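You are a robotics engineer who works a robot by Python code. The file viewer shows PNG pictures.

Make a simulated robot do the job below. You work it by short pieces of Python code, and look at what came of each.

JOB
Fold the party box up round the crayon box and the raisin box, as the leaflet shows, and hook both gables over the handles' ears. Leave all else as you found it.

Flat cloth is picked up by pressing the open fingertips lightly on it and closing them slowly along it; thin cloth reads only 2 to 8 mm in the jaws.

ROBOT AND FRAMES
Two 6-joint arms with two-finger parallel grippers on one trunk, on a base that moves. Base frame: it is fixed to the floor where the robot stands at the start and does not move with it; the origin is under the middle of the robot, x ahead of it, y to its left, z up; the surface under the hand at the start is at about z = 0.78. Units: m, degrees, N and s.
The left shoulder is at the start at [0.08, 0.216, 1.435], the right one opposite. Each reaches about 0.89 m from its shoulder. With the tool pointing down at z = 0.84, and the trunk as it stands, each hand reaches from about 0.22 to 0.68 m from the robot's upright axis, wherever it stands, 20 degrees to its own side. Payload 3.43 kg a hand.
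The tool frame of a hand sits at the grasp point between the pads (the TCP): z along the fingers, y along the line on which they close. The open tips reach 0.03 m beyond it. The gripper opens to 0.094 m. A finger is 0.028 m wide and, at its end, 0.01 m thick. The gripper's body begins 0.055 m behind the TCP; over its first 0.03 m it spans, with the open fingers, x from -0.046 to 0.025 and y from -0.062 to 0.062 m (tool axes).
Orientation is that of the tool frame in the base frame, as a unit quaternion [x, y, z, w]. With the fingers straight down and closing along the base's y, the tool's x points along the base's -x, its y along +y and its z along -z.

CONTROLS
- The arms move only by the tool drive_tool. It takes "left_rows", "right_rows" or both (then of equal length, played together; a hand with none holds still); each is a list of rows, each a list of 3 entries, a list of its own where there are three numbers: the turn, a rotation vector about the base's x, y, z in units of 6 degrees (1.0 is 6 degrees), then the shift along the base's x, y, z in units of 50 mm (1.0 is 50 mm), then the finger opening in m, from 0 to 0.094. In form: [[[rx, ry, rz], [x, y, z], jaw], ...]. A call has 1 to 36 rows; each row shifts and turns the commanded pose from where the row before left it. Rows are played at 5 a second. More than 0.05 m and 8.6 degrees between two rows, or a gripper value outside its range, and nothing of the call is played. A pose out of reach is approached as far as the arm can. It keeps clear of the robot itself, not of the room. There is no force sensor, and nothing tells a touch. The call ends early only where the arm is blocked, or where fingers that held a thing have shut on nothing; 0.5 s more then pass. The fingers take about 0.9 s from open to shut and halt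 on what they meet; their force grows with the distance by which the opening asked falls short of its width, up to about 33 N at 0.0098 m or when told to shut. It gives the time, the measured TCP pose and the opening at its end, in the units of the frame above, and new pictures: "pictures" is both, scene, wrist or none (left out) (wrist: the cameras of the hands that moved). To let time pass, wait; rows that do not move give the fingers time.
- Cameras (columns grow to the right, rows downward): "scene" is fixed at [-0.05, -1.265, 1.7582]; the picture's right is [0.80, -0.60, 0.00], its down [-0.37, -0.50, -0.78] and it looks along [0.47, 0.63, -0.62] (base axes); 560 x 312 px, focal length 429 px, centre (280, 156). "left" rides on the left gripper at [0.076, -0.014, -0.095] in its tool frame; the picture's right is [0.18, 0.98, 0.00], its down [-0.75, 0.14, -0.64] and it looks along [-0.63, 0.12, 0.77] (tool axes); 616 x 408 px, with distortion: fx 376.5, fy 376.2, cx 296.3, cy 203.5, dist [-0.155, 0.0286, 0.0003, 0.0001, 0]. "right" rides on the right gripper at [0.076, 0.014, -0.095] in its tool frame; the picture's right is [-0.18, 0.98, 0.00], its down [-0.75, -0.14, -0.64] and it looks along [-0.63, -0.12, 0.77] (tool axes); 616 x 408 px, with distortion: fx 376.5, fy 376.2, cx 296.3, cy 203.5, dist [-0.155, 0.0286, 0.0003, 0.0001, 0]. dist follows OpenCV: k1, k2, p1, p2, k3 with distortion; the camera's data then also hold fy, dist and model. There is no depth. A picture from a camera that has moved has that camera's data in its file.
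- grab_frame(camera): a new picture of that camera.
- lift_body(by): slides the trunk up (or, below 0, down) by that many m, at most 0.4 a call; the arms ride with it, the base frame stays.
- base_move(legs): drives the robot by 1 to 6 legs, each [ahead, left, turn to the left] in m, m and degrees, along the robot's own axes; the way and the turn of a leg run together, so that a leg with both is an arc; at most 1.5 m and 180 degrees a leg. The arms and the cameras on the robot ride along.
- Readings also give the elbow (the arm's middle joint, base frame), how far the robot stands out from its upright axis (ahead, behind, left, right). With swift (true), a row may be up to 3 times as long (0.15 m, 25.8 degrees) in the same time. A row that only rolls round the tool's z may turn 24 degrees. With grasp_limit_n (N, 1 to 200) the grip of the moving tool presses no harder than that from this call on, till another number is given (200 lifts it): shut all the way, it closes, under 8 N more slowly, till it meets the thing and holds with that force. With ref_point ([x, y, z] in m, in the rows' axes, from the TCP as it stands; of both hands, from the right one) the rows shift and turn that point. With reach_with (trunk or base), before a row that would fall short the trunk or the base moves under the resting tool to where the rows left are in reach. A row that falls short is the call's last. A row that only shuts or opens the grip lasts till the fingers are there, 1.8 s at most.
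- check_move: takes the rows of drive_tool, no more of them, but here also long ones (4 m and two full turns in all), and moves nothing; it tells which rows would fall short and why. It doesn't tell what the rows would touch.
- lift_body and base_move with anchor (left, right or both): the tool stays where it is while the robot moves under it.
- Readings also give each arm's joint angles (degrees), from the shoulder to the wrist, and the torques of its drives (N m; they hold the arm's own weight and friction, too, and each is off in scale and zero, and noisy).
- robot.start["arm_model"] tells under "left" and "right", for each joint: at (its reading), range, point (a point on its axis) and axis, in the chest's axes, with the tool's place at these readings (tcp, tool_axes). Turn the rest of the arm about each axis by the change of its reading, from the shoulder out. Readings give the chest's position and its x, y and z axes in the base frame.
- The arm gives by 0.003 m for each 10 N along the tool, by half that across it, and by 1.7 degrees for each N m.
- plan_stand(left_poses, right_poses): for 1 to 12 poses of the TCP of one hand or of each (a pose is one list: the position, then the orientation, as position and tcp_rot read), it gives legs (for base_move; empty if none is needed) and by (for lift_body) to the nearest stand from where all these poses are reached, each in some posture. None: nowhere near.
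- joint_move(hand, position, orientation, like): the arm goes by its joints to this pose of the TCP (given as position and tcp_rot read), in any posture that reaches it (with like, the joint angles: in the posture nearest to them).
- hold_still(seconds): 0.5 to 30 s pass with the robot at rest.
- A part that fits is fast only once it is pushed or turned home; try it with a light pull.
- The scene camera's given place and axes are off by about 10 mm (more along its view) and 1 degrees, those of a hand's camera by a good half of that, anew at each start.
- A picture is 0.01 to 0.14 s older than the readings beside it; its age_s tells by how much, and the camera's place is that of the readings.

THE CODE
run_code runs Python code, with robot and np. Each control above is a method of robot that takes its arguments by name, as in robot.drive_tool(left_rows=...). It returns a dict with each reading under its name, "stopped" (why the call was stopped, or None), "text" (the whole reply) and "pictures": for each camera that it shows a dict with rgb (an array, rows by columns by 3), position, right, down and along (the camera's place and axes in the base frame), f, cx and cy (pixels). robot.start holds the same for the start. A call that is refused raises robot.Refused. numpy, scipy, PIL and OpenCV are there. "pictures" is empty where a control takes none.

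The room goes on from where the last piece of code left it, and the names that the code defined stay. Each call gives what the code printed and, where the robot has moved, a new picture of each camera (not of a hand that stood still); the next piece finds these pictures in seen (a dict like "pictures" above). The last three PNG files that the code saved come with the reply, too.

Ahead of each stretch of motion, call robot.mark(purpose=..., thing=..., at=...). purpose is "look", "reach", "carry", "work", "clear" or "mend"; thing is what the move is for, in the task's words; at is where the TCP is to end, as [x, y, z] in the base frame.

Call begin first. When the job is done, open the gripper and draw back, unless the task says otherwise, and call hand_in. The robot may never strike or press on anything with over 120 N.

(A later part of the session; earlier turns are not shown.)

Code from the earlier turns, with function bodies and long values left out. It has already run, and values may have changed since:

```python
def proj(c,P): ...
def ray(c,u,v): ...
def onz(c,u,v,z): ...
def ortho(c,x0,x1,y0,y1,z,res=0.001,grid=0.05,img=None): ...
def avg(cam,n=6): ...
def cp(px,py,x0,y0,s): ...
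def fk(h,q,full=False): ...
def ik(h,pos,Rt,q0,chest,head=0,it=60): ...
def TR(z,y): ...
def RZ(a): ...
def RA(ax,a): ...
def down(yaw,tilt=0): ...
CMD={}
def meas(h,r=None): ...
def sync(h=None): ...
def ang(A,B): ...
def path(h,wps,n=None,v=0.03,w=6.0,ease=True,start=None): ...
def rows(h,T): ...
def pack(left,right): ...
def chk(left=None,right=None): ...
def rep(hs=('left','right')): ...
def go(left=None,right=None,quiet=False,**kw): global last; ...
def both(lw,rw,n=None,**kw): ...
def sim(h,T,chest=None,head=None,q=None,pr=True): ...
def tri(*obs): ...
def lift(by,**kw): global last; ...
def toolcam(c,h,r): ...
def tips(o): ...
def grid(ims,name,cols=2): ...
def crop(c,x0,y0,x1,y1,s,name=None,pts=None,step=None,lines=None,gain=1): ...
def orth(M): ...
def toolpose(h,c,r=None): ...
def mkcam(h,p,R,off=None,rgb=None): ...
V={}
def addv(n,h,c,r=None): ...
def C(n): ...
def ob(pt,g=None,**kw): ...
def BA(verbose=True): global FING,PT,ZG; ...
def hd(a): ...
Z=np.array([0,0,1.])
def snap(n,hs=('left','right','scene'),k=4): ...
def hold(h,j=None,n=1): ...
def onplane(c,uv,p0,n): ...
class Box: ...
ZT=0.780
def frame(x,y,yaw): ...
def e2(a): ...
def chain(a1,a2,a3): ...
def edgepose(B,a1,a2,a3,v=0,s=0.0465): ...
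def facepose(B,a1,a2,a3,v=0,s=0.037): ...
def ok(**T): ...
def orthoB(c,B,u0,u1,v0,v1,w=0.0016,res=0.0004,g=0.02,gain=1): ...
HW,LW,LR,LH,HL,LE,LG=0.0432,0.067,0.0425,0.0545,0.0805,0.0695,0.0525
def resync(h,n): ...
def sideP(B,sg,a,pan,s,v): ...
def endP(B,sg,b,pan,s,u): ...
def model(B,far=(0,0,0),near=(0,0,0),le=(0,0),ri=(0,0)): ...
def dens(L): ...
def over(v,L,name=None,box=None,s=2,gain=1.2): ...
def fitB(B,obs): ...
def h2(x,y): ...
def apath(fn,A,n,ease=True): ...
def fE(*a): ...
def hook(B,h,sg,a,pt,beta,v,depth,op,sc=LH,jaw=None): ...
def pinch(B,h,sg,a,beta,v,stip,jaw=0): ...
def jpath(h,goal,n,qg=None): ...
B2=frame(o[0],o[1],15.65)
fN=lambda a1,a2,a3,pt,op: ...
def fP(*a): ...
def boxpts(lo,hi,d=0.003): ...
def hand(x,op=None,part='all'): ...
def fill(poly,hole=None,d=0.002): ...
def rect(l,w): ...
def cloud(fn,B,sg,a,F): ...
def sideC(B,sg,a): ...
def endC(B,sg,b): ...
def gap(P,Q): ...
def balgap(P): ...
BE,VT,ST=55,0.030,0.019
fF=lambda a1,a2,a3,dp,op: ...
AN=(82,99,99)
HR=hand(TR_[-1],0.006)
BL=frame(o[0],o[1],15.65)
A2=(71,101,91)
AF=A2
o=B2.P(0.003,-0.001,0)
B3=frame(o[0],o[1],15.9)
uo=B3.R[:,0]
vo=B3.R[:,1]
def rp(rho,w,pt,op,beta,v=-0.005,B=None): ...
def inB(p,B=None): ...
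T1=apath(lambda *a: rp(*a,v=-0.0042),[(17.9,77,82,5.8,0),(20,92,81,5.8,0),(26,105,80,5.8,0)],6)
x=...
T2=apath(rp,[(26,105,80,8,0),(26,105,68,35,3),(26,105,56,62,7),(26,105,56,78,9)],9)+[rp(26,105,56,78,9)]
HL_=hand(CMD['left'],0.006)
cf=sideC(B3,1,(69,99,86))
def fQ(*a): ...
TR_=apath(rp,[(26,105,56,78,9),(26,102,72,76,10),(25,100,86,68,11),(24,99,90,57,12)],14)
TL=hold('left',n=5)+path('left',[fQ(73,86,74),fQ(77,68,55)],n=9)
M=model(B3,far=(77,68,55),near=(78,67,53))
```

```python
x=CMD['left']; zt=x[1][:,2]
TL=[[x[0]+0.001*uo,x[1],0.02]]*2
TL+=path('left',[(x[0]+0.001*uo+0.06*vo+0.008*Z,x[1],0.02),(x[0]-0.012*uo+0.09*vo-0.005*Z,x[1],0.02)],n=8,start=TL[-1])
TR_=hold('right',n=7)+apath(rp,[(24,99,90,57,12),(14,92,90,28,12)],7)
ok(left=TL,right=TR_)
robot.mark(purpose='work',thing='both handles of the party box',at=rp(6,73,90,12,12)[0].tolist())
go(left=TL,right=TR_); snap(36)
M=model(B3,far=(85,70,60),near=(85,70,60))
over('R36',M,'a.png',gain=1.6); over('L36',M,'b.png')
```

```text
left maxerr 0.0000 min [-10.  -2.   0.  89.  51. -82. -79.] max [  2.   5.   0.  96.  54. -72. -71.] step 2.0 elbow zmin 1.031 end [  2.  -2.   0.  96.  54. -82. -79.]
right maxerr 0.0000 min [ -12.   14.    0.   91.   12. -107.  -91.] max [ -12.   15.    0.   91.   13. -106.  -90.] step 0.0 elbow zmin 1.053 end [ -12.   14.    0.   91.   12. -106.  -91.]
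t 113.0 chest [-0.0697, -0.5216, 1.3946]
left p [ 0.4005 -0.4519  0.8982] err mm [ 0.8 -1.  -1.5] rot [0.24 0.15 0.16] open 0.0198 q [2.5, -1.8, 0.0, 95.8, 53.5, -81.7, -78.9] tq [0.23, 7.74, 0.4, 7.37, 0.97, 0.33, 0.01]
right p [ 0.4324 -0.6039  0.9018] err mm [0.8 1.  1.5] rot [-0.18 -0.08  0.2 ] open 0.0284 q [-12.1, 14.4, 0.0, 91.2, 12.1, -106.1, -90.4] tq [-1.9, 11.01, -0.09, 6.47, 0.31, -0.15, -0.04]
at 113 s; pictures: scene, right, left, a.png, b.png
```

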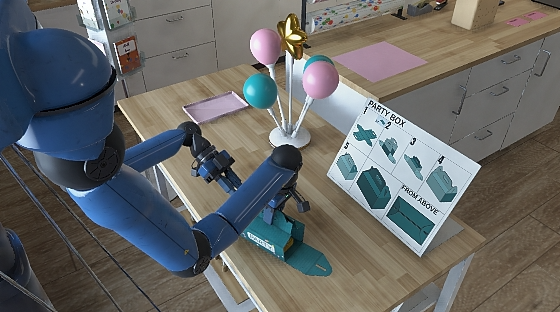

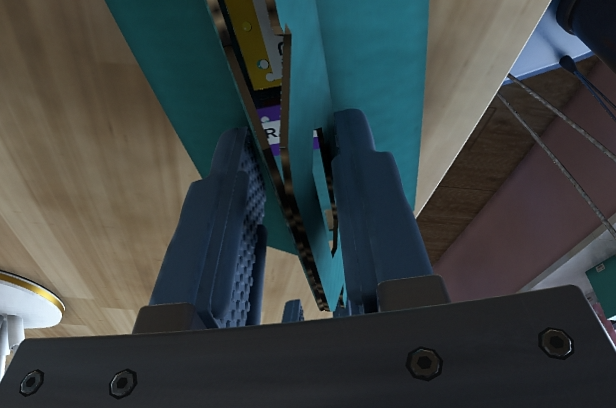

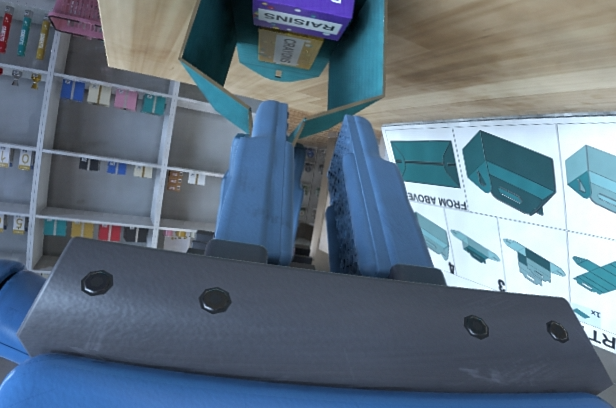

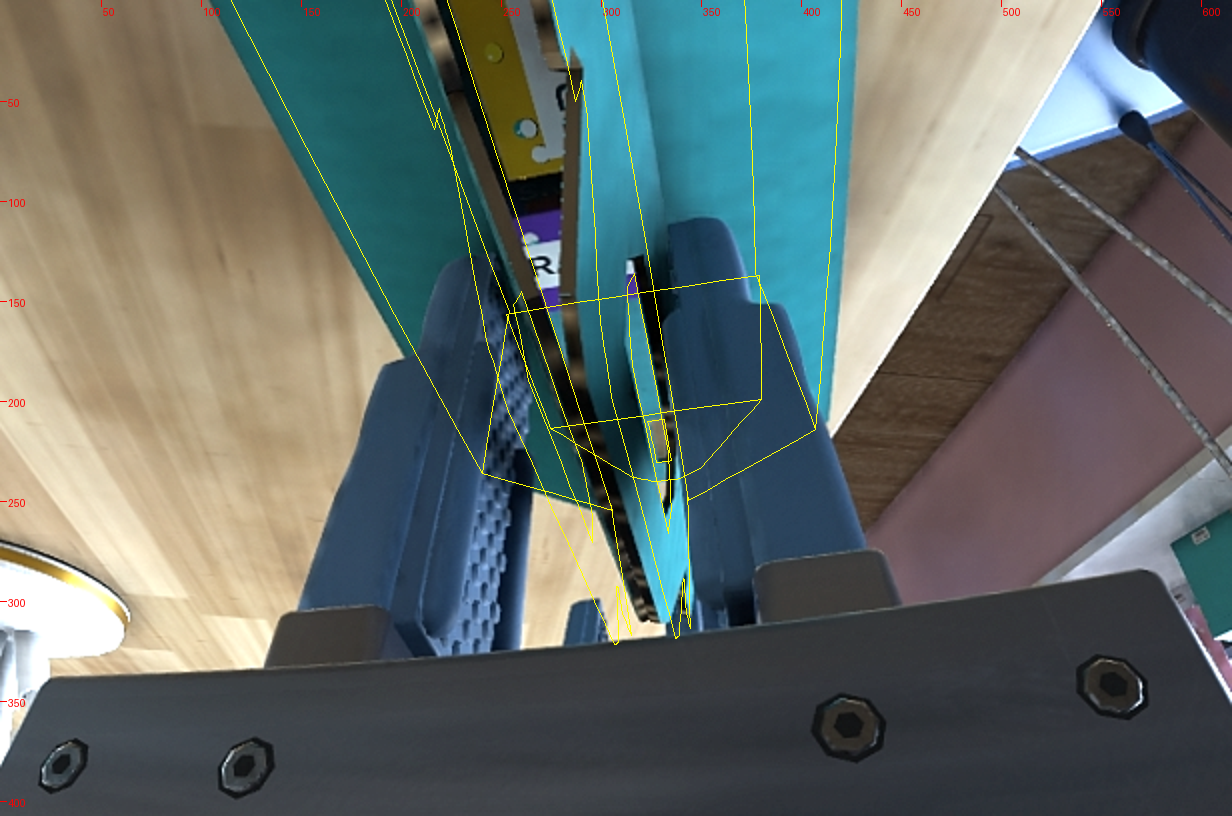

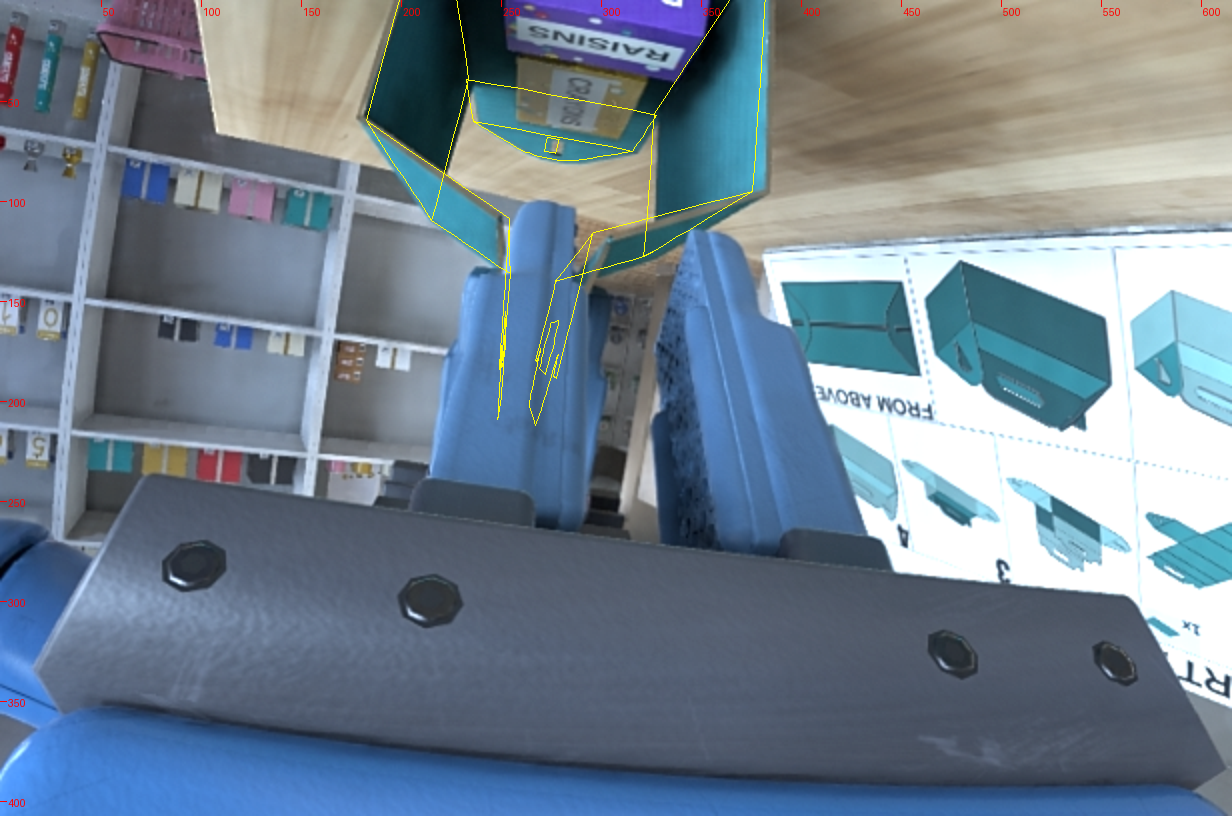

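```python
x=CMD['left']; print(inB(x[0]))
TL=path('left',[(x[0]-0.02*uo+0.02*vo,x[1],0.02)],n=8)
TR_=apath(rp,[(14,92,90,28,12),(8.5,85,90,17,12),(6.5,72.5,90,13,12)],10)
TR_+=[TR_[-1]]
ok(left=TL,right=TR_)
go(left=TL,right=TR_); snap(37)
M=model(B3,far=(89,91,90),near=(89,91,90))
over('R37',M,'a.png',gain=1.6); crop(C('L37'),200,0,440,270,5,'b.png',gain=1.3);  crop(C('S37'),225,195,335,285,10,'c.png',gain=1.4)
```

```text
[ 11.5 145.6 119.7]
left maxerr 0.0000 min [  3.  -6.   0.  96.  54. -84. -80.] max [  5.  -2.   0. 100.  54. -82. -79.] step 1.0 elbow zmin 1.031 end [  5.  -6.   0. 100.  54. -84. -80.]
right maxerr 0.0000 min [ -12.   14.    0.   88.   12. -106.  -91.] max [ -12.   14.    0.   91.   12. -102.  -91.] step 0.0 elbow zmin 1.052 end [ -12.   14.    0.   88.   12. -102.  -91.]
t 115.5 chest [-0.0695, -0.5213, 1.395]
left p [ 0.3755 -0.4368  0.8983] err mm [ 0.5  0.4 -1.4] rot [0.24 0.15 0.16] open 0.0198 q [5.1, -5.5, 0.0, 99.6, 53.9, -83.9, -80.4] tq [0.19, 6.96, 0.04, 7.71, 1.02, 0.26, 0.03]
right p [ 0.4326 -0.6039  0.8845] err mm [1.  1.  3.7] rot [-0.34 -0.11  0.2 ] open 0.0138 q [-12.0, 14.1, 0.0, 88.4, 11.9, -103.0, -91.2] tq [-1.48, 9.85, -0.05, 5.27, -0.02, -0.02, -0.01]
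at 115 s; pictures: scene, right, left, a.png, b.png, c.png
```

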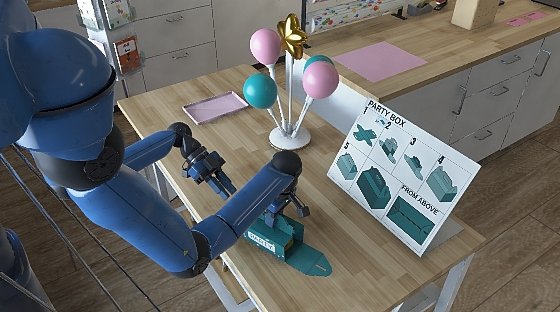

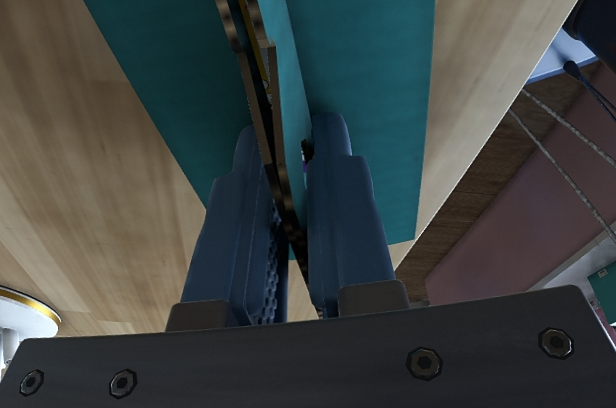

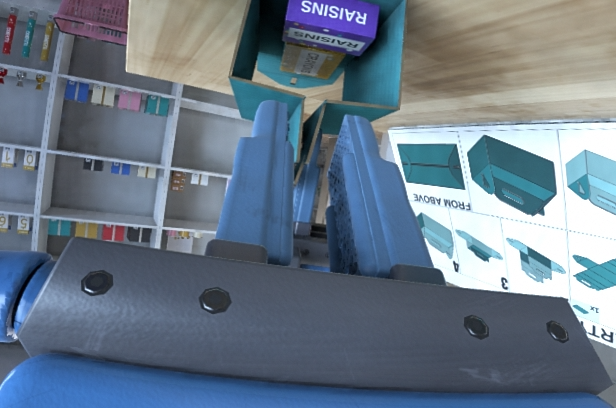

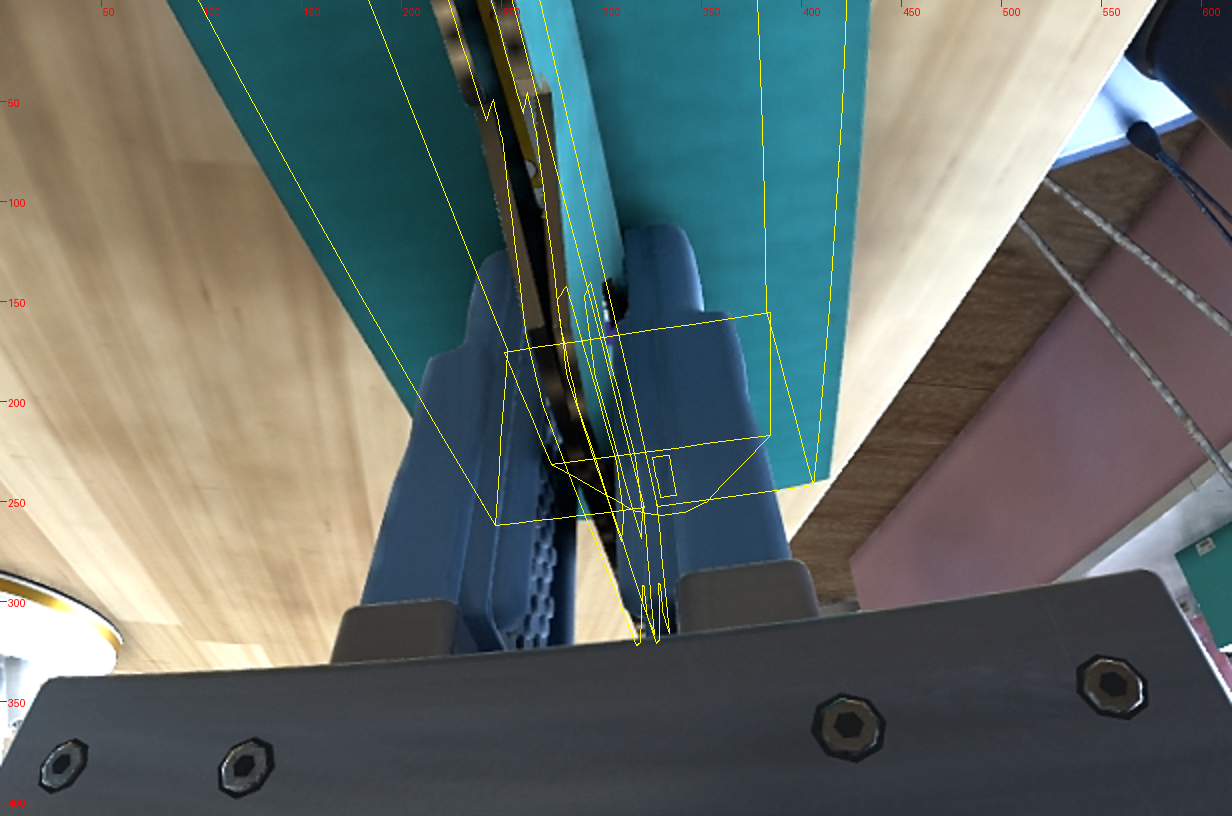

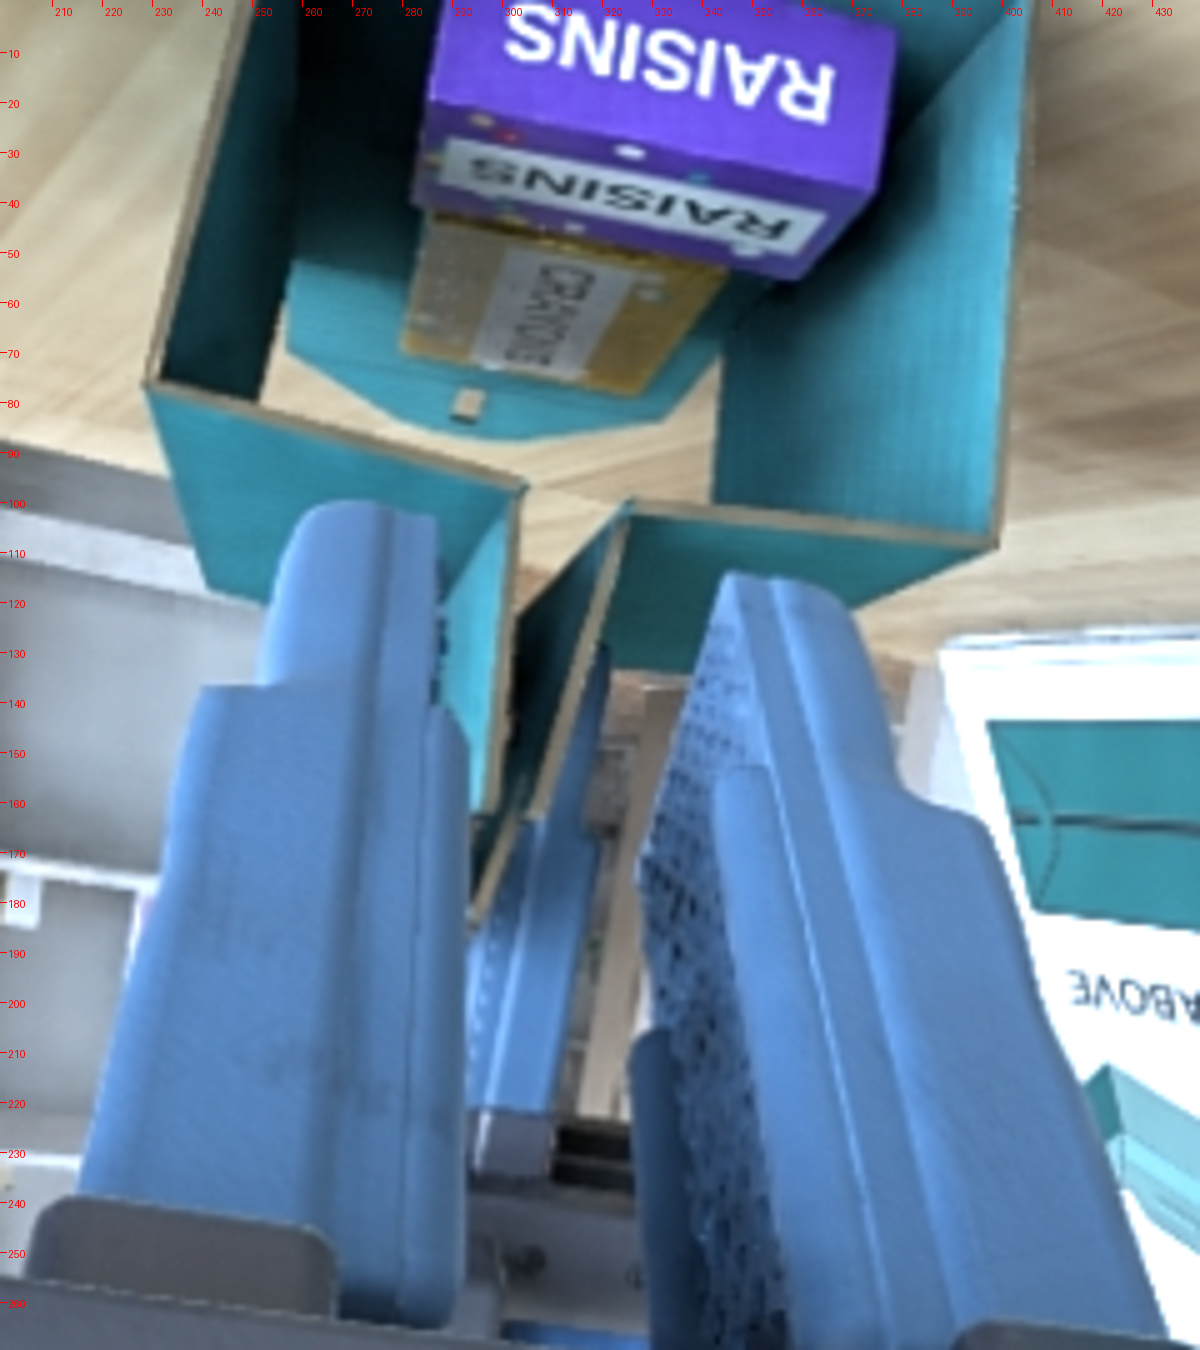

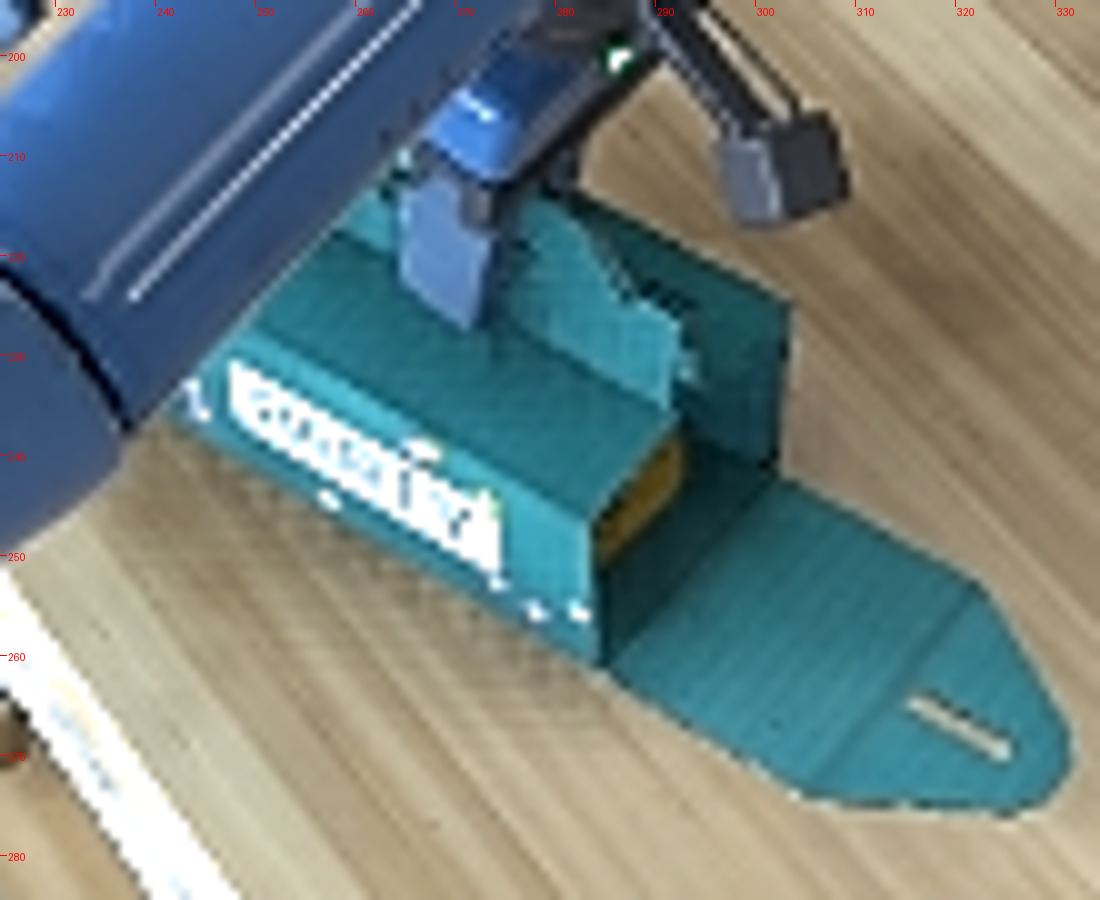

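```python
go(right=hold('right',0.0,3),grasp_limit_n=200); snap(38)
crop(C('L38'),200,0,440,270,5,'b.png',gain=1.3)
```

```text
t 116.6 chest [-0.0694, -0.5213, 1.395]
right p [ 0.4326 -0.6039  0.8843] err mm [1.  1.  3.5] rot [-0.41 -0.2   0.19] open 0.0075 q [-12.1, 14.0, 0.0, 88.5, 11.9, -103.0, -91.2] tq [-1.33, 9.77, 0.0, 5.64, 0.01, -0.11, -0.01]
at 117 s; pictures: scene, right, b.png
```

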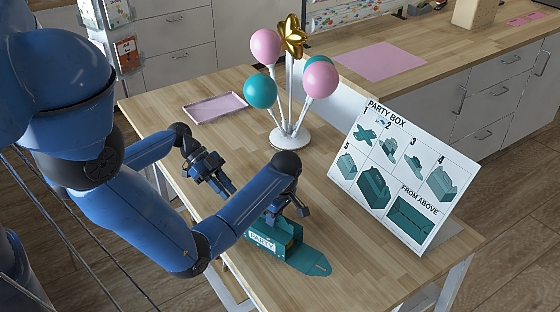

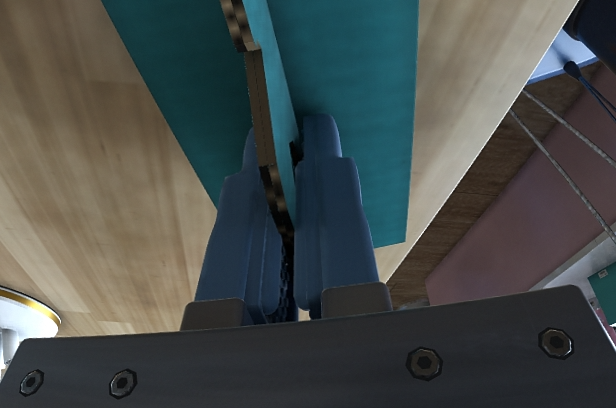

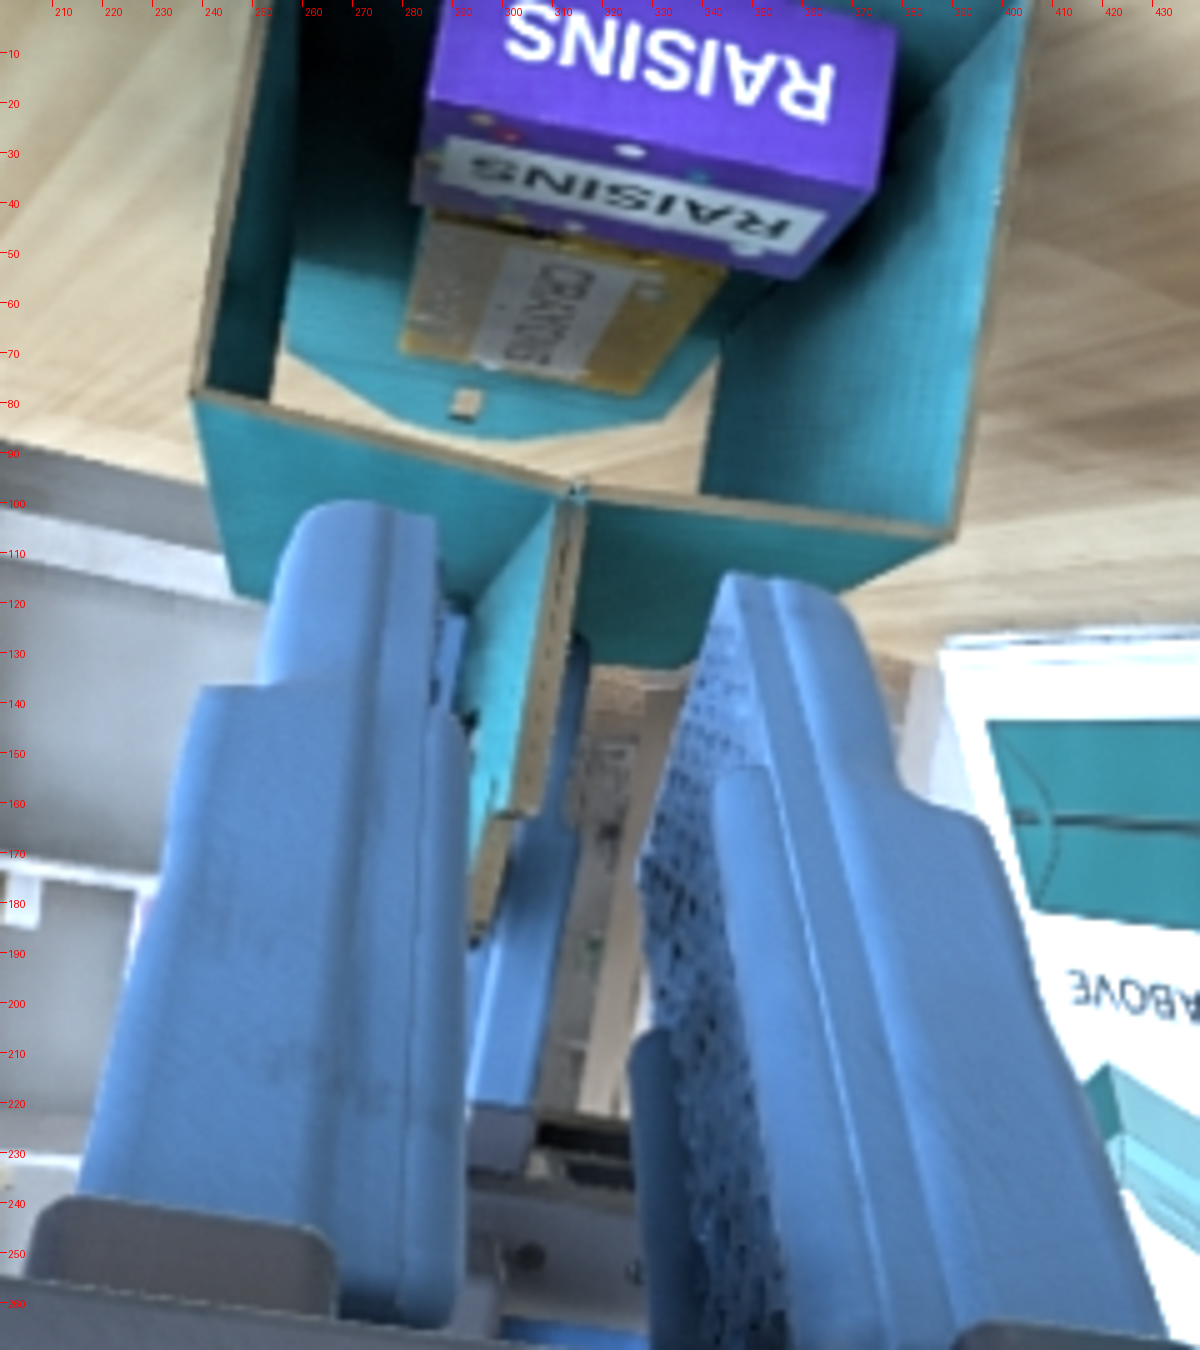

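```python
c=C('L38')
for nm,p,v in [('kneeN',(188,395),.0795),('kneeF',(957,541),.0795),('wallN',(254,0),.0795),('wallF',(1034,0),.0795),('hb',(575,482),.0795),('earN',(510,812),.077),('earF',(539,816),.077)]:
    print(nm,inB(onplane(c,cp(*p,200,0,5),B3.P(0,v,0),vo)))
print('R tip',inB(V['R38'][1]+V['R38'][2]@[0,0,0.03]))
def tiltB(B,th,sg=1):
    b=Box(); piv=B.P(0,-sg*HL,0); Rr=RA(B.R[:,0],sg*th); b.o=piv+Rr@(B.o-piv); b.R=Rr@B.R; b.yaw=B.yaw; b.P=lambda u,v,w:b.o+b.R@np.array([u,v,w]); return b
def ride(x,B,b,dz=0): return [b.o+b.R@B.R.T@(x[0]+dz*Z-B.o),b.R@B.R.T@x[1],x[2]]
def endpose(B,sg,K,beta,op):
    be=np.radians(beta); R=RZ(B.yaw)@TR([0,-sg*np.sin(be),-np.cos(be)],[sg,0,0])
    return [K-R@np.array([-0.014,0,0.03]),R,op]
def scoop(B,sg,b1,b2,beta,th=0,d=0.012,op=0.02):
    b=tiltB(B,th,sg); g=th+b1+b2; nose=endP(b,sg,(b1,b2),1,0.049,0)
    def dv(a): e=e2(a); return RZ(B.yaw)@np.array([0,sg*e[0],e[1]])
    K=nose+0.0018*dv(g-90)-d*dv(max(g,90-beta))
    return endpose(B,sg,K,beta,op)
HOLD=[CMD['right'][0].copy(),CMD['right'][1].copy(),0]
k0=scoop(B3,1,0,0,40,7); k1=[k0[0]+0.012*vo,k0[1],0.02]
TL=path('left',[(k1[0]+0.004*vo+0.04*Z,RA(uo,-5)@k0[1]),k1],n=12)
TR_=path('right',[ride(HOLD,B3,tiltB(B3,1.5),0.007),ride(HOLD,B3,tiltB(B3,7),0.008)],n=9)
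TR_=hold('right',n=3)+TR_
ce=endC(tiltB(B3,7),1,(0,0))
print([(gap(hand(x),ce),round(1000*(hand(x)[:,2].min()-ZT))) for x in TL])
ok(left=TL,right=TR_)
sim('left',[scoop(B3,1,*a) for a in [(0,0,40,7),(30,8,42),(60,8,44),(90,8,45),(90,35,45)]])
```

```text
kneeN [-43.6  79.5  68.3]
kneeF [44.3 79.5 68.3]
wallN [-44.   79.5  23.3]
wallF [43.9 79.5  3. ]
hb [-0.2 79.5 70.2]
earN [ -1.2  77.  107.4]
earF [  2.1  77.  107.3]
R tip [ 0.6 -4.5 74.1]
[(58, 80), (54, 80), (48, 79), (41, 77), (35, 70), (31, 62), (28, 53), (23, 45), (16, 34), (8, 24), (6, 14), (10, 7)]
left maxerr 0.0000 min [  6.  -6.   0.  91.  40. -91. -88.] max [ 14.  -4.   0. 100.  53. -84. -81.] step 2.0 elbow zmin 1.031 end [ 11.  -4.   0.  91.  40. -84. -88.]
right maxerr 0.0001 min [ -12.   14.    0.   88.   12. -105.  -94.] max [  -7.   15.    0.   89.   19. -102.  -91.] step 1.0 elbow zmin 1.052 end [  -7.   15.    0.   88.   19. -105.  -94.]
left maxerr 0.0000 min [-10.  -4.   0.  91.  40. -85. -87.] max [  8.   0.   0. 101.  42. -78. -66.] step 8.0 elbow zmin 1.031 end [-10.   0.   0.  97.  41. -78. -66.]
at 117 s; pictures: scene
```

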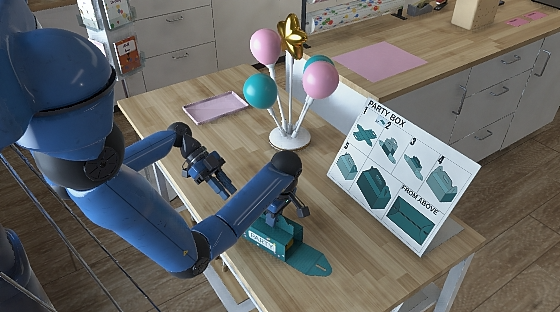

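```python
TL=path('left',[(k1[0]+0.010*vo+0.04*Z,RA(uo,-5)@k0[1]),k1],n=12)
ok(left=TL,right=TR_)
robot.mark(purpose='reach',thing='party box left end wall',at=k0[0].tolist())
go(left=TL,right=TR_); snap(39)
M=model(tiltB(B3,7),far=(92,76,78),near=(92,76,78),ri=(7,0))
over('L39',M,'b.png'); over('S39',M,'c.png',box=(200,170,340,285),s=8)
```

```text
left maxerr 0.0000 min [  7.  -6.   0.  91.  40. -91. -88.] max [ 15.  -4.   0. 100.  54. -84. -81.] step 2.0 elbow zmin 1.031 end [ 11.  -4.   0.  91.  40. -84. -88.]
right maxerr 0.0001 min [ -12.   14.    0.   88.   12. -105.  -94.] max [  -7.   15.    0.   89.   19. -102.  -91.] step 1.0 elbow zmin 1.052 end [  -7.   15.    0.   88.   19. -105.  -94.]
t 119.4 chest [-0.0694, -0.5211, 1.395]
left p [ 0.3652 -0.3711  0.8172] err mm [-0.   0.6 -1.7] rot [-0.14 -0.13 -0.29] open 0.0198 q [10.7, -4.2, 0.0, 90.7, 40.2, -84.1, -88.6] tq [0.25, 6.44, 0.1, 7.6, 0.76, 0.19, 0.07]
right p [ 0.4348 -0.6158  0.8994] err mm [-0.6  2.3  2.9] rot [-0.16 -0.17  0.22] open 0.0075 q [-7.1, 14.8, 0.0, 88.8, 19.3, -105.8, -93.9] tq [-0.9, 10.56, -0.12, 5.95, -0.05, -0.11, -0.01]
at 119 s; pictures: scene, right, left, b.png, c.png
```

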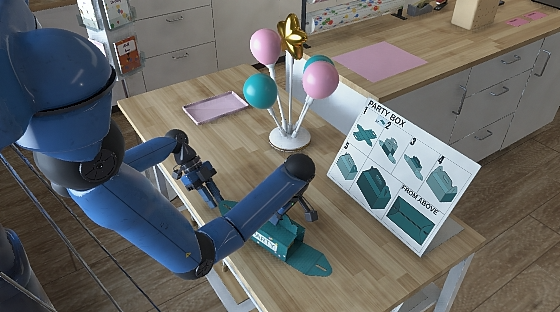

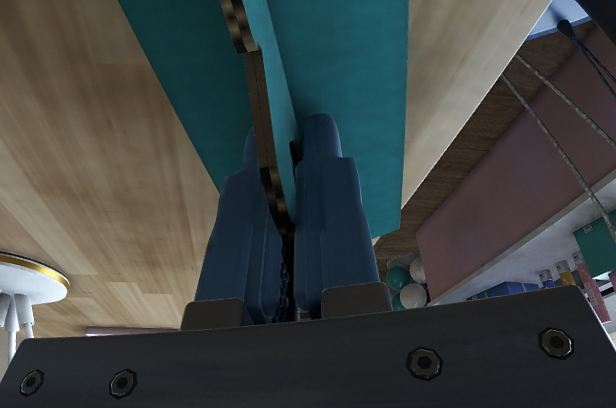

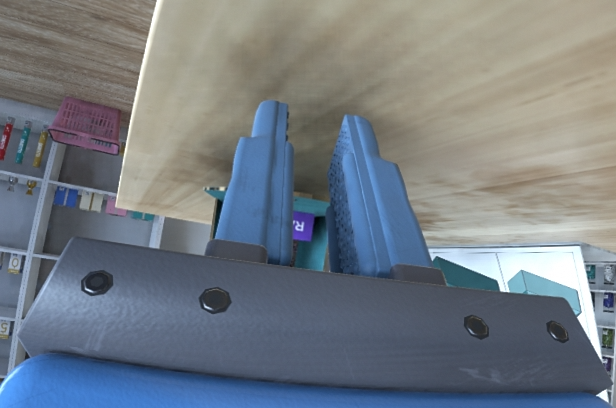

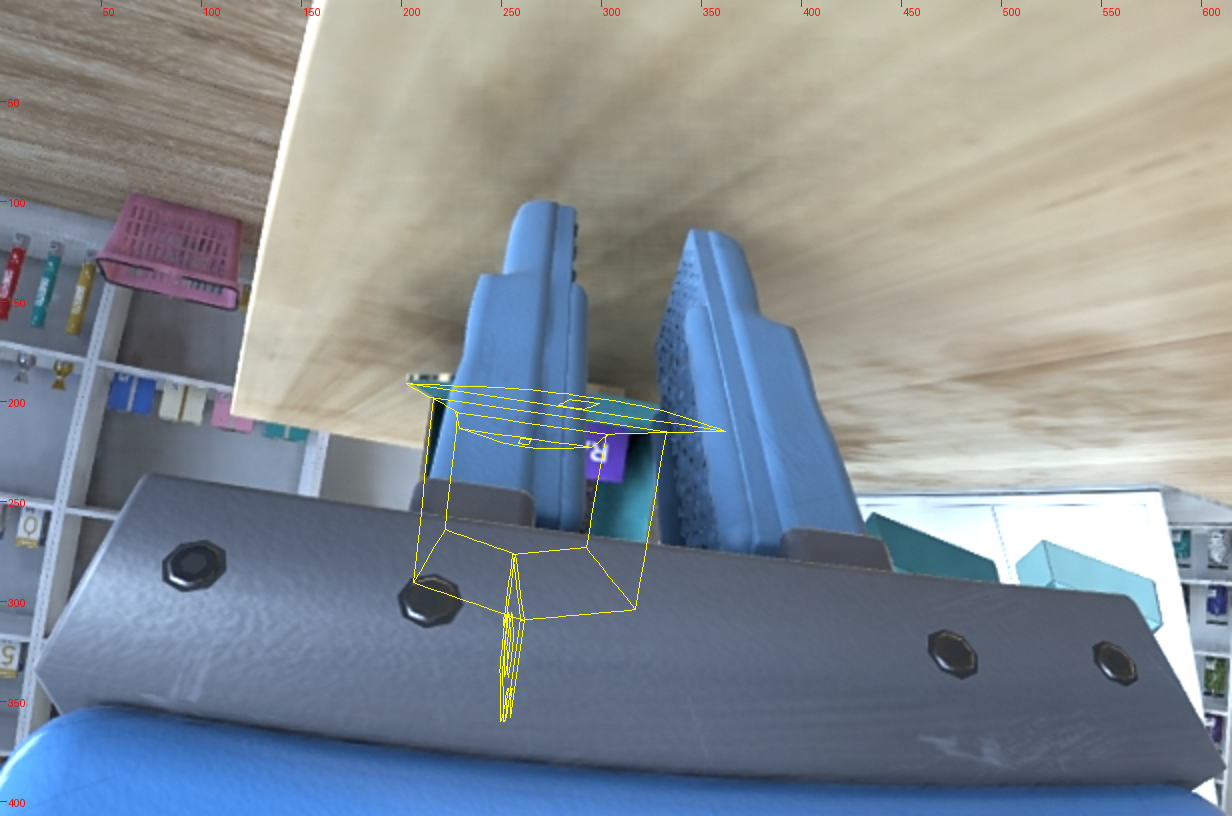

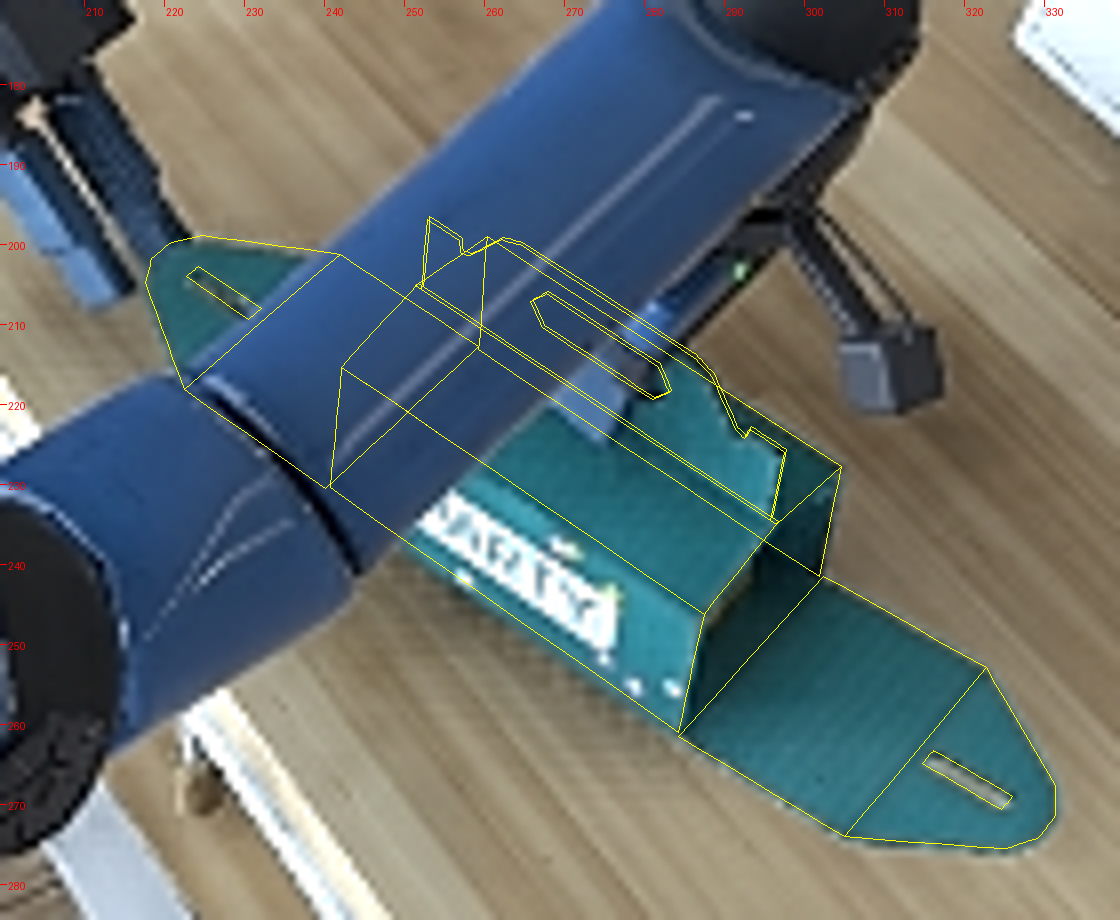

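```python
def fS(b1,b2,be,th):
    x=scoop(B3,1,b1,b2,be,th); x[0]=x[0]+0.001*Z-0.001*vo*max(0,1-b1/60); return x
As=apath(lambda *a:a,[(0,0,40,7),(14,4,40,5),(36,8,42,0),(60,8,44,0),(83,8,45,0)],20)
TL=path('left',[fS(0,0,40,7)],n=3,ease=False)+[fS(*a) for a in As]
dz=np.interp([a[0] for a in As],[0,30,55,83],[0.008,0.007,0,-0.003])
TR_=hold('right',n=3)+[ride(HOLD,B3,tiltB(B3,a[3]),d) for a,d in zip(As,dz)]
print(min(gap(hand(x),hand(y,0.008)) for x,y in zip(TL,TR_)))
ok(left=TL,right=TR_)
robot.mark(purpose='work',thing='party box left end wall',at=TL[-1][0].tolist())
go(left=TL,right=TR_); snap(40)
SQ=dict(far=(90,90,90),near=(90,90,90))
M=model(B3,le=(83,8),**SQ)
over('L40',M,'b.png'); crop(C('L40'),200,0,440,270,5,'a.png',gain=1.3)
```

```text
86
left maxerr 0.0001 min [ -6.  -4.   0.  91.  40. -86. -87.] max [ 10.  -1.   0. 101.  42. -82. -68.] step 1.0 elbow zmin 1.031 end [ -6.  -1.   0. 100.  42. -82. -68.]
right maxerr 0.0001 min [ -12.   14.    0.   87.   12. -105.  -94.] max [  -7.   15.    0.   89.   19. -102.  -91.] step 1.0 elbow zmin 1.052 end [ -12.   14.    0.   87.   12. -102.  -92.]
t 124.3 chest [-0.0697, -0.5214, 1.395]
left p [ 0.3966 -0.4786  0.8985] err mm [ 1.2 -1.1 -1.6] rot [ 0.26 -0.05  0.24] open 0.0198 q [-5.7, -1.4, 0.0, 100.5, 41.5, -81.7, -68.3] tq [0.55, 8.17, 0.19, 7.46, 0.8, 0.44, 0.02]
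right p [ 0.4309 -0.6057  0.8811] err mm [-0.7 -0.8  3.3] rot [0.25 0.3  0.22] open 0.0075 q [-11.7, 14.0, 0.0, 87.9, 12.5, -102.6, -91.4] tq [-2.19, 9.09, 0.03, 5.0, -0.35, -0.01, 0.02]
at 124 s; pictures: scene, right, left, b.png, a.png
```

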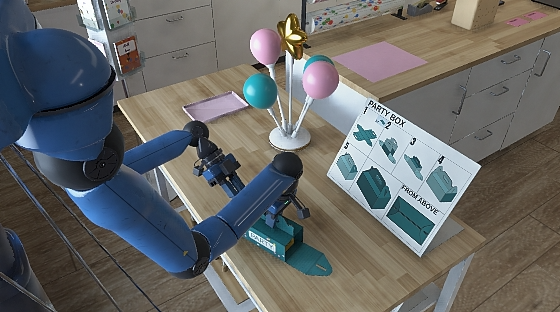

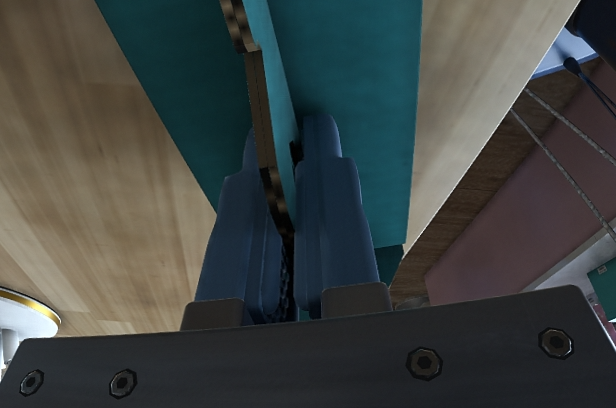

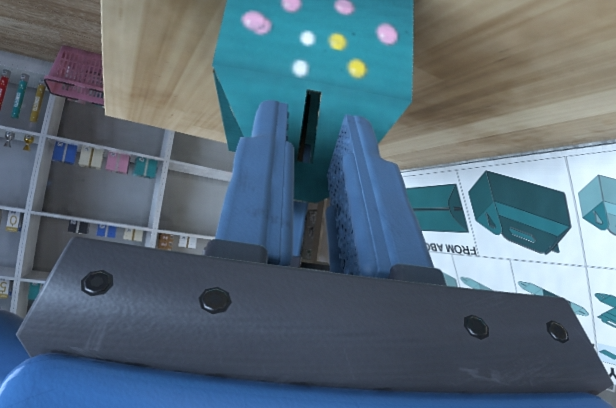

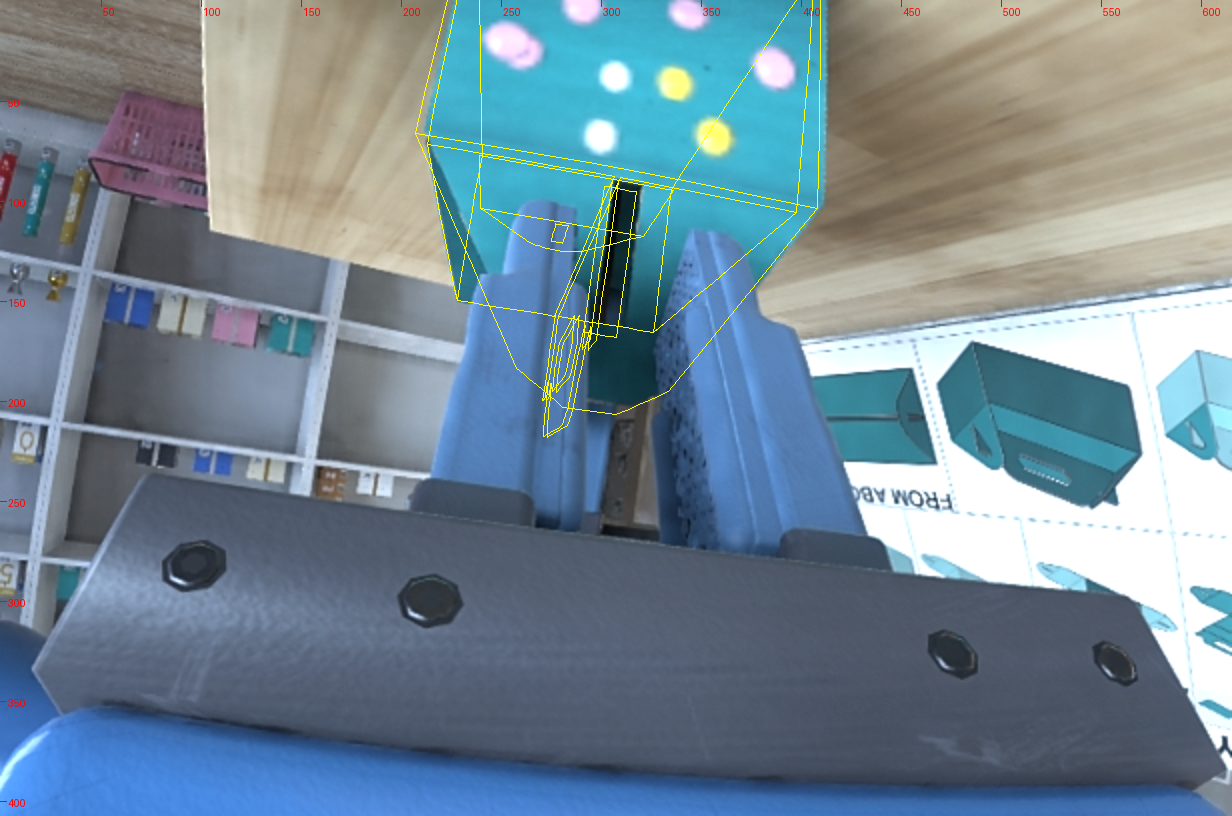

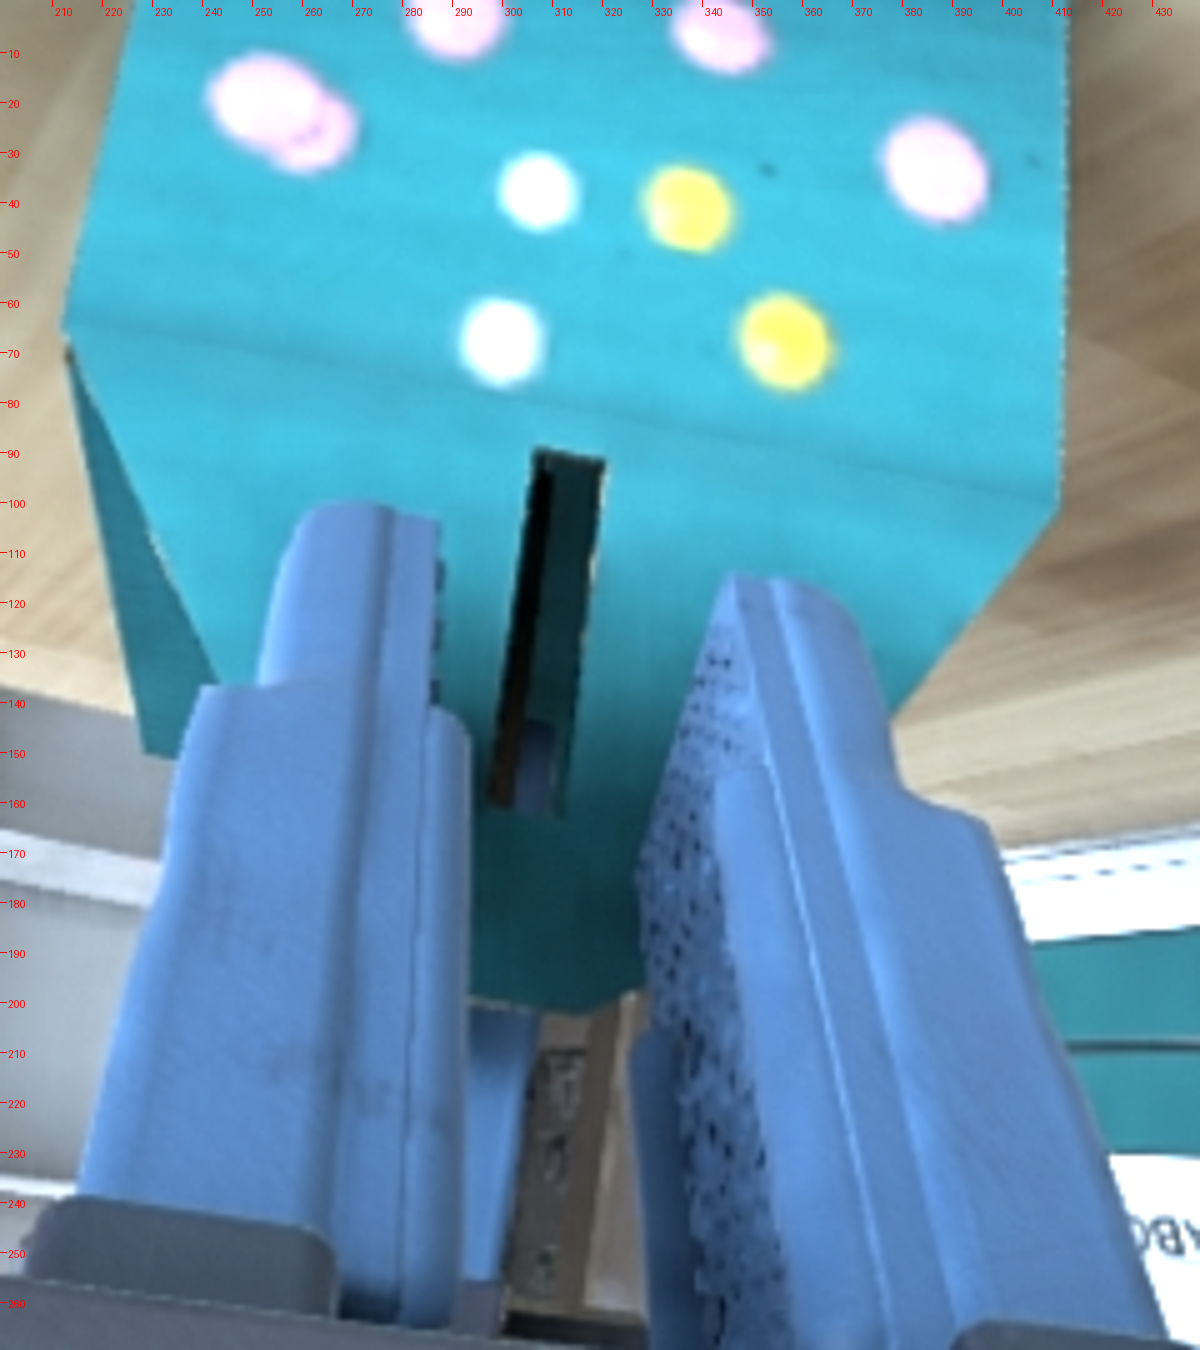

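```python
c=C('L40')
for nm,p,v in [('creaseN',(62,322),.0905),('creaseF',(1058,505),.0905),('slot top N',(488,805),.0895),('slot top F',(567,817),.0895),('slot bot N',(535,447),.0905),('slot bot F',(607,459),.0905),('earF top',(516,800),.077),('earF bot',(549,490),.077),('nose',(580,1015),.0895)]:
    print(nm,inB(onplane(c,cp(*p,200,0,5),B3.P(0,v,0),vo)))
print(inB(c['position']),'K',inB(V['L40'][1]+V['L40'][2]@[-0.014,0,0.03]),'R tip',inB(V['R40'][1]+V['R40'][2]@[0,0,0.03]))
crop(c,280,80,340,175,10,'a.png',gain=3)
```

```text
creaseN [-42.6  90.5  70.1]
creaseF [45.1 90.5 69.6]
slot top N [ -1.5  89.5 105. ]
slot top F [  5.1  89.5 104.9]
slot bot N [-1.9 90.5 74. ]
slot bot F [ 4.4 90.5 73.8]
earF top [  2.3  77.  101.4]
earF bot [ 1.4 77.  72.1]
nose [  8.4  89.5 121.1]
[-18.1 240.8 137.7] K [  0.7  89.6 108.2] R tip [-0.7 -4.4 71.9]
at 124 s; pictures: a.png
```

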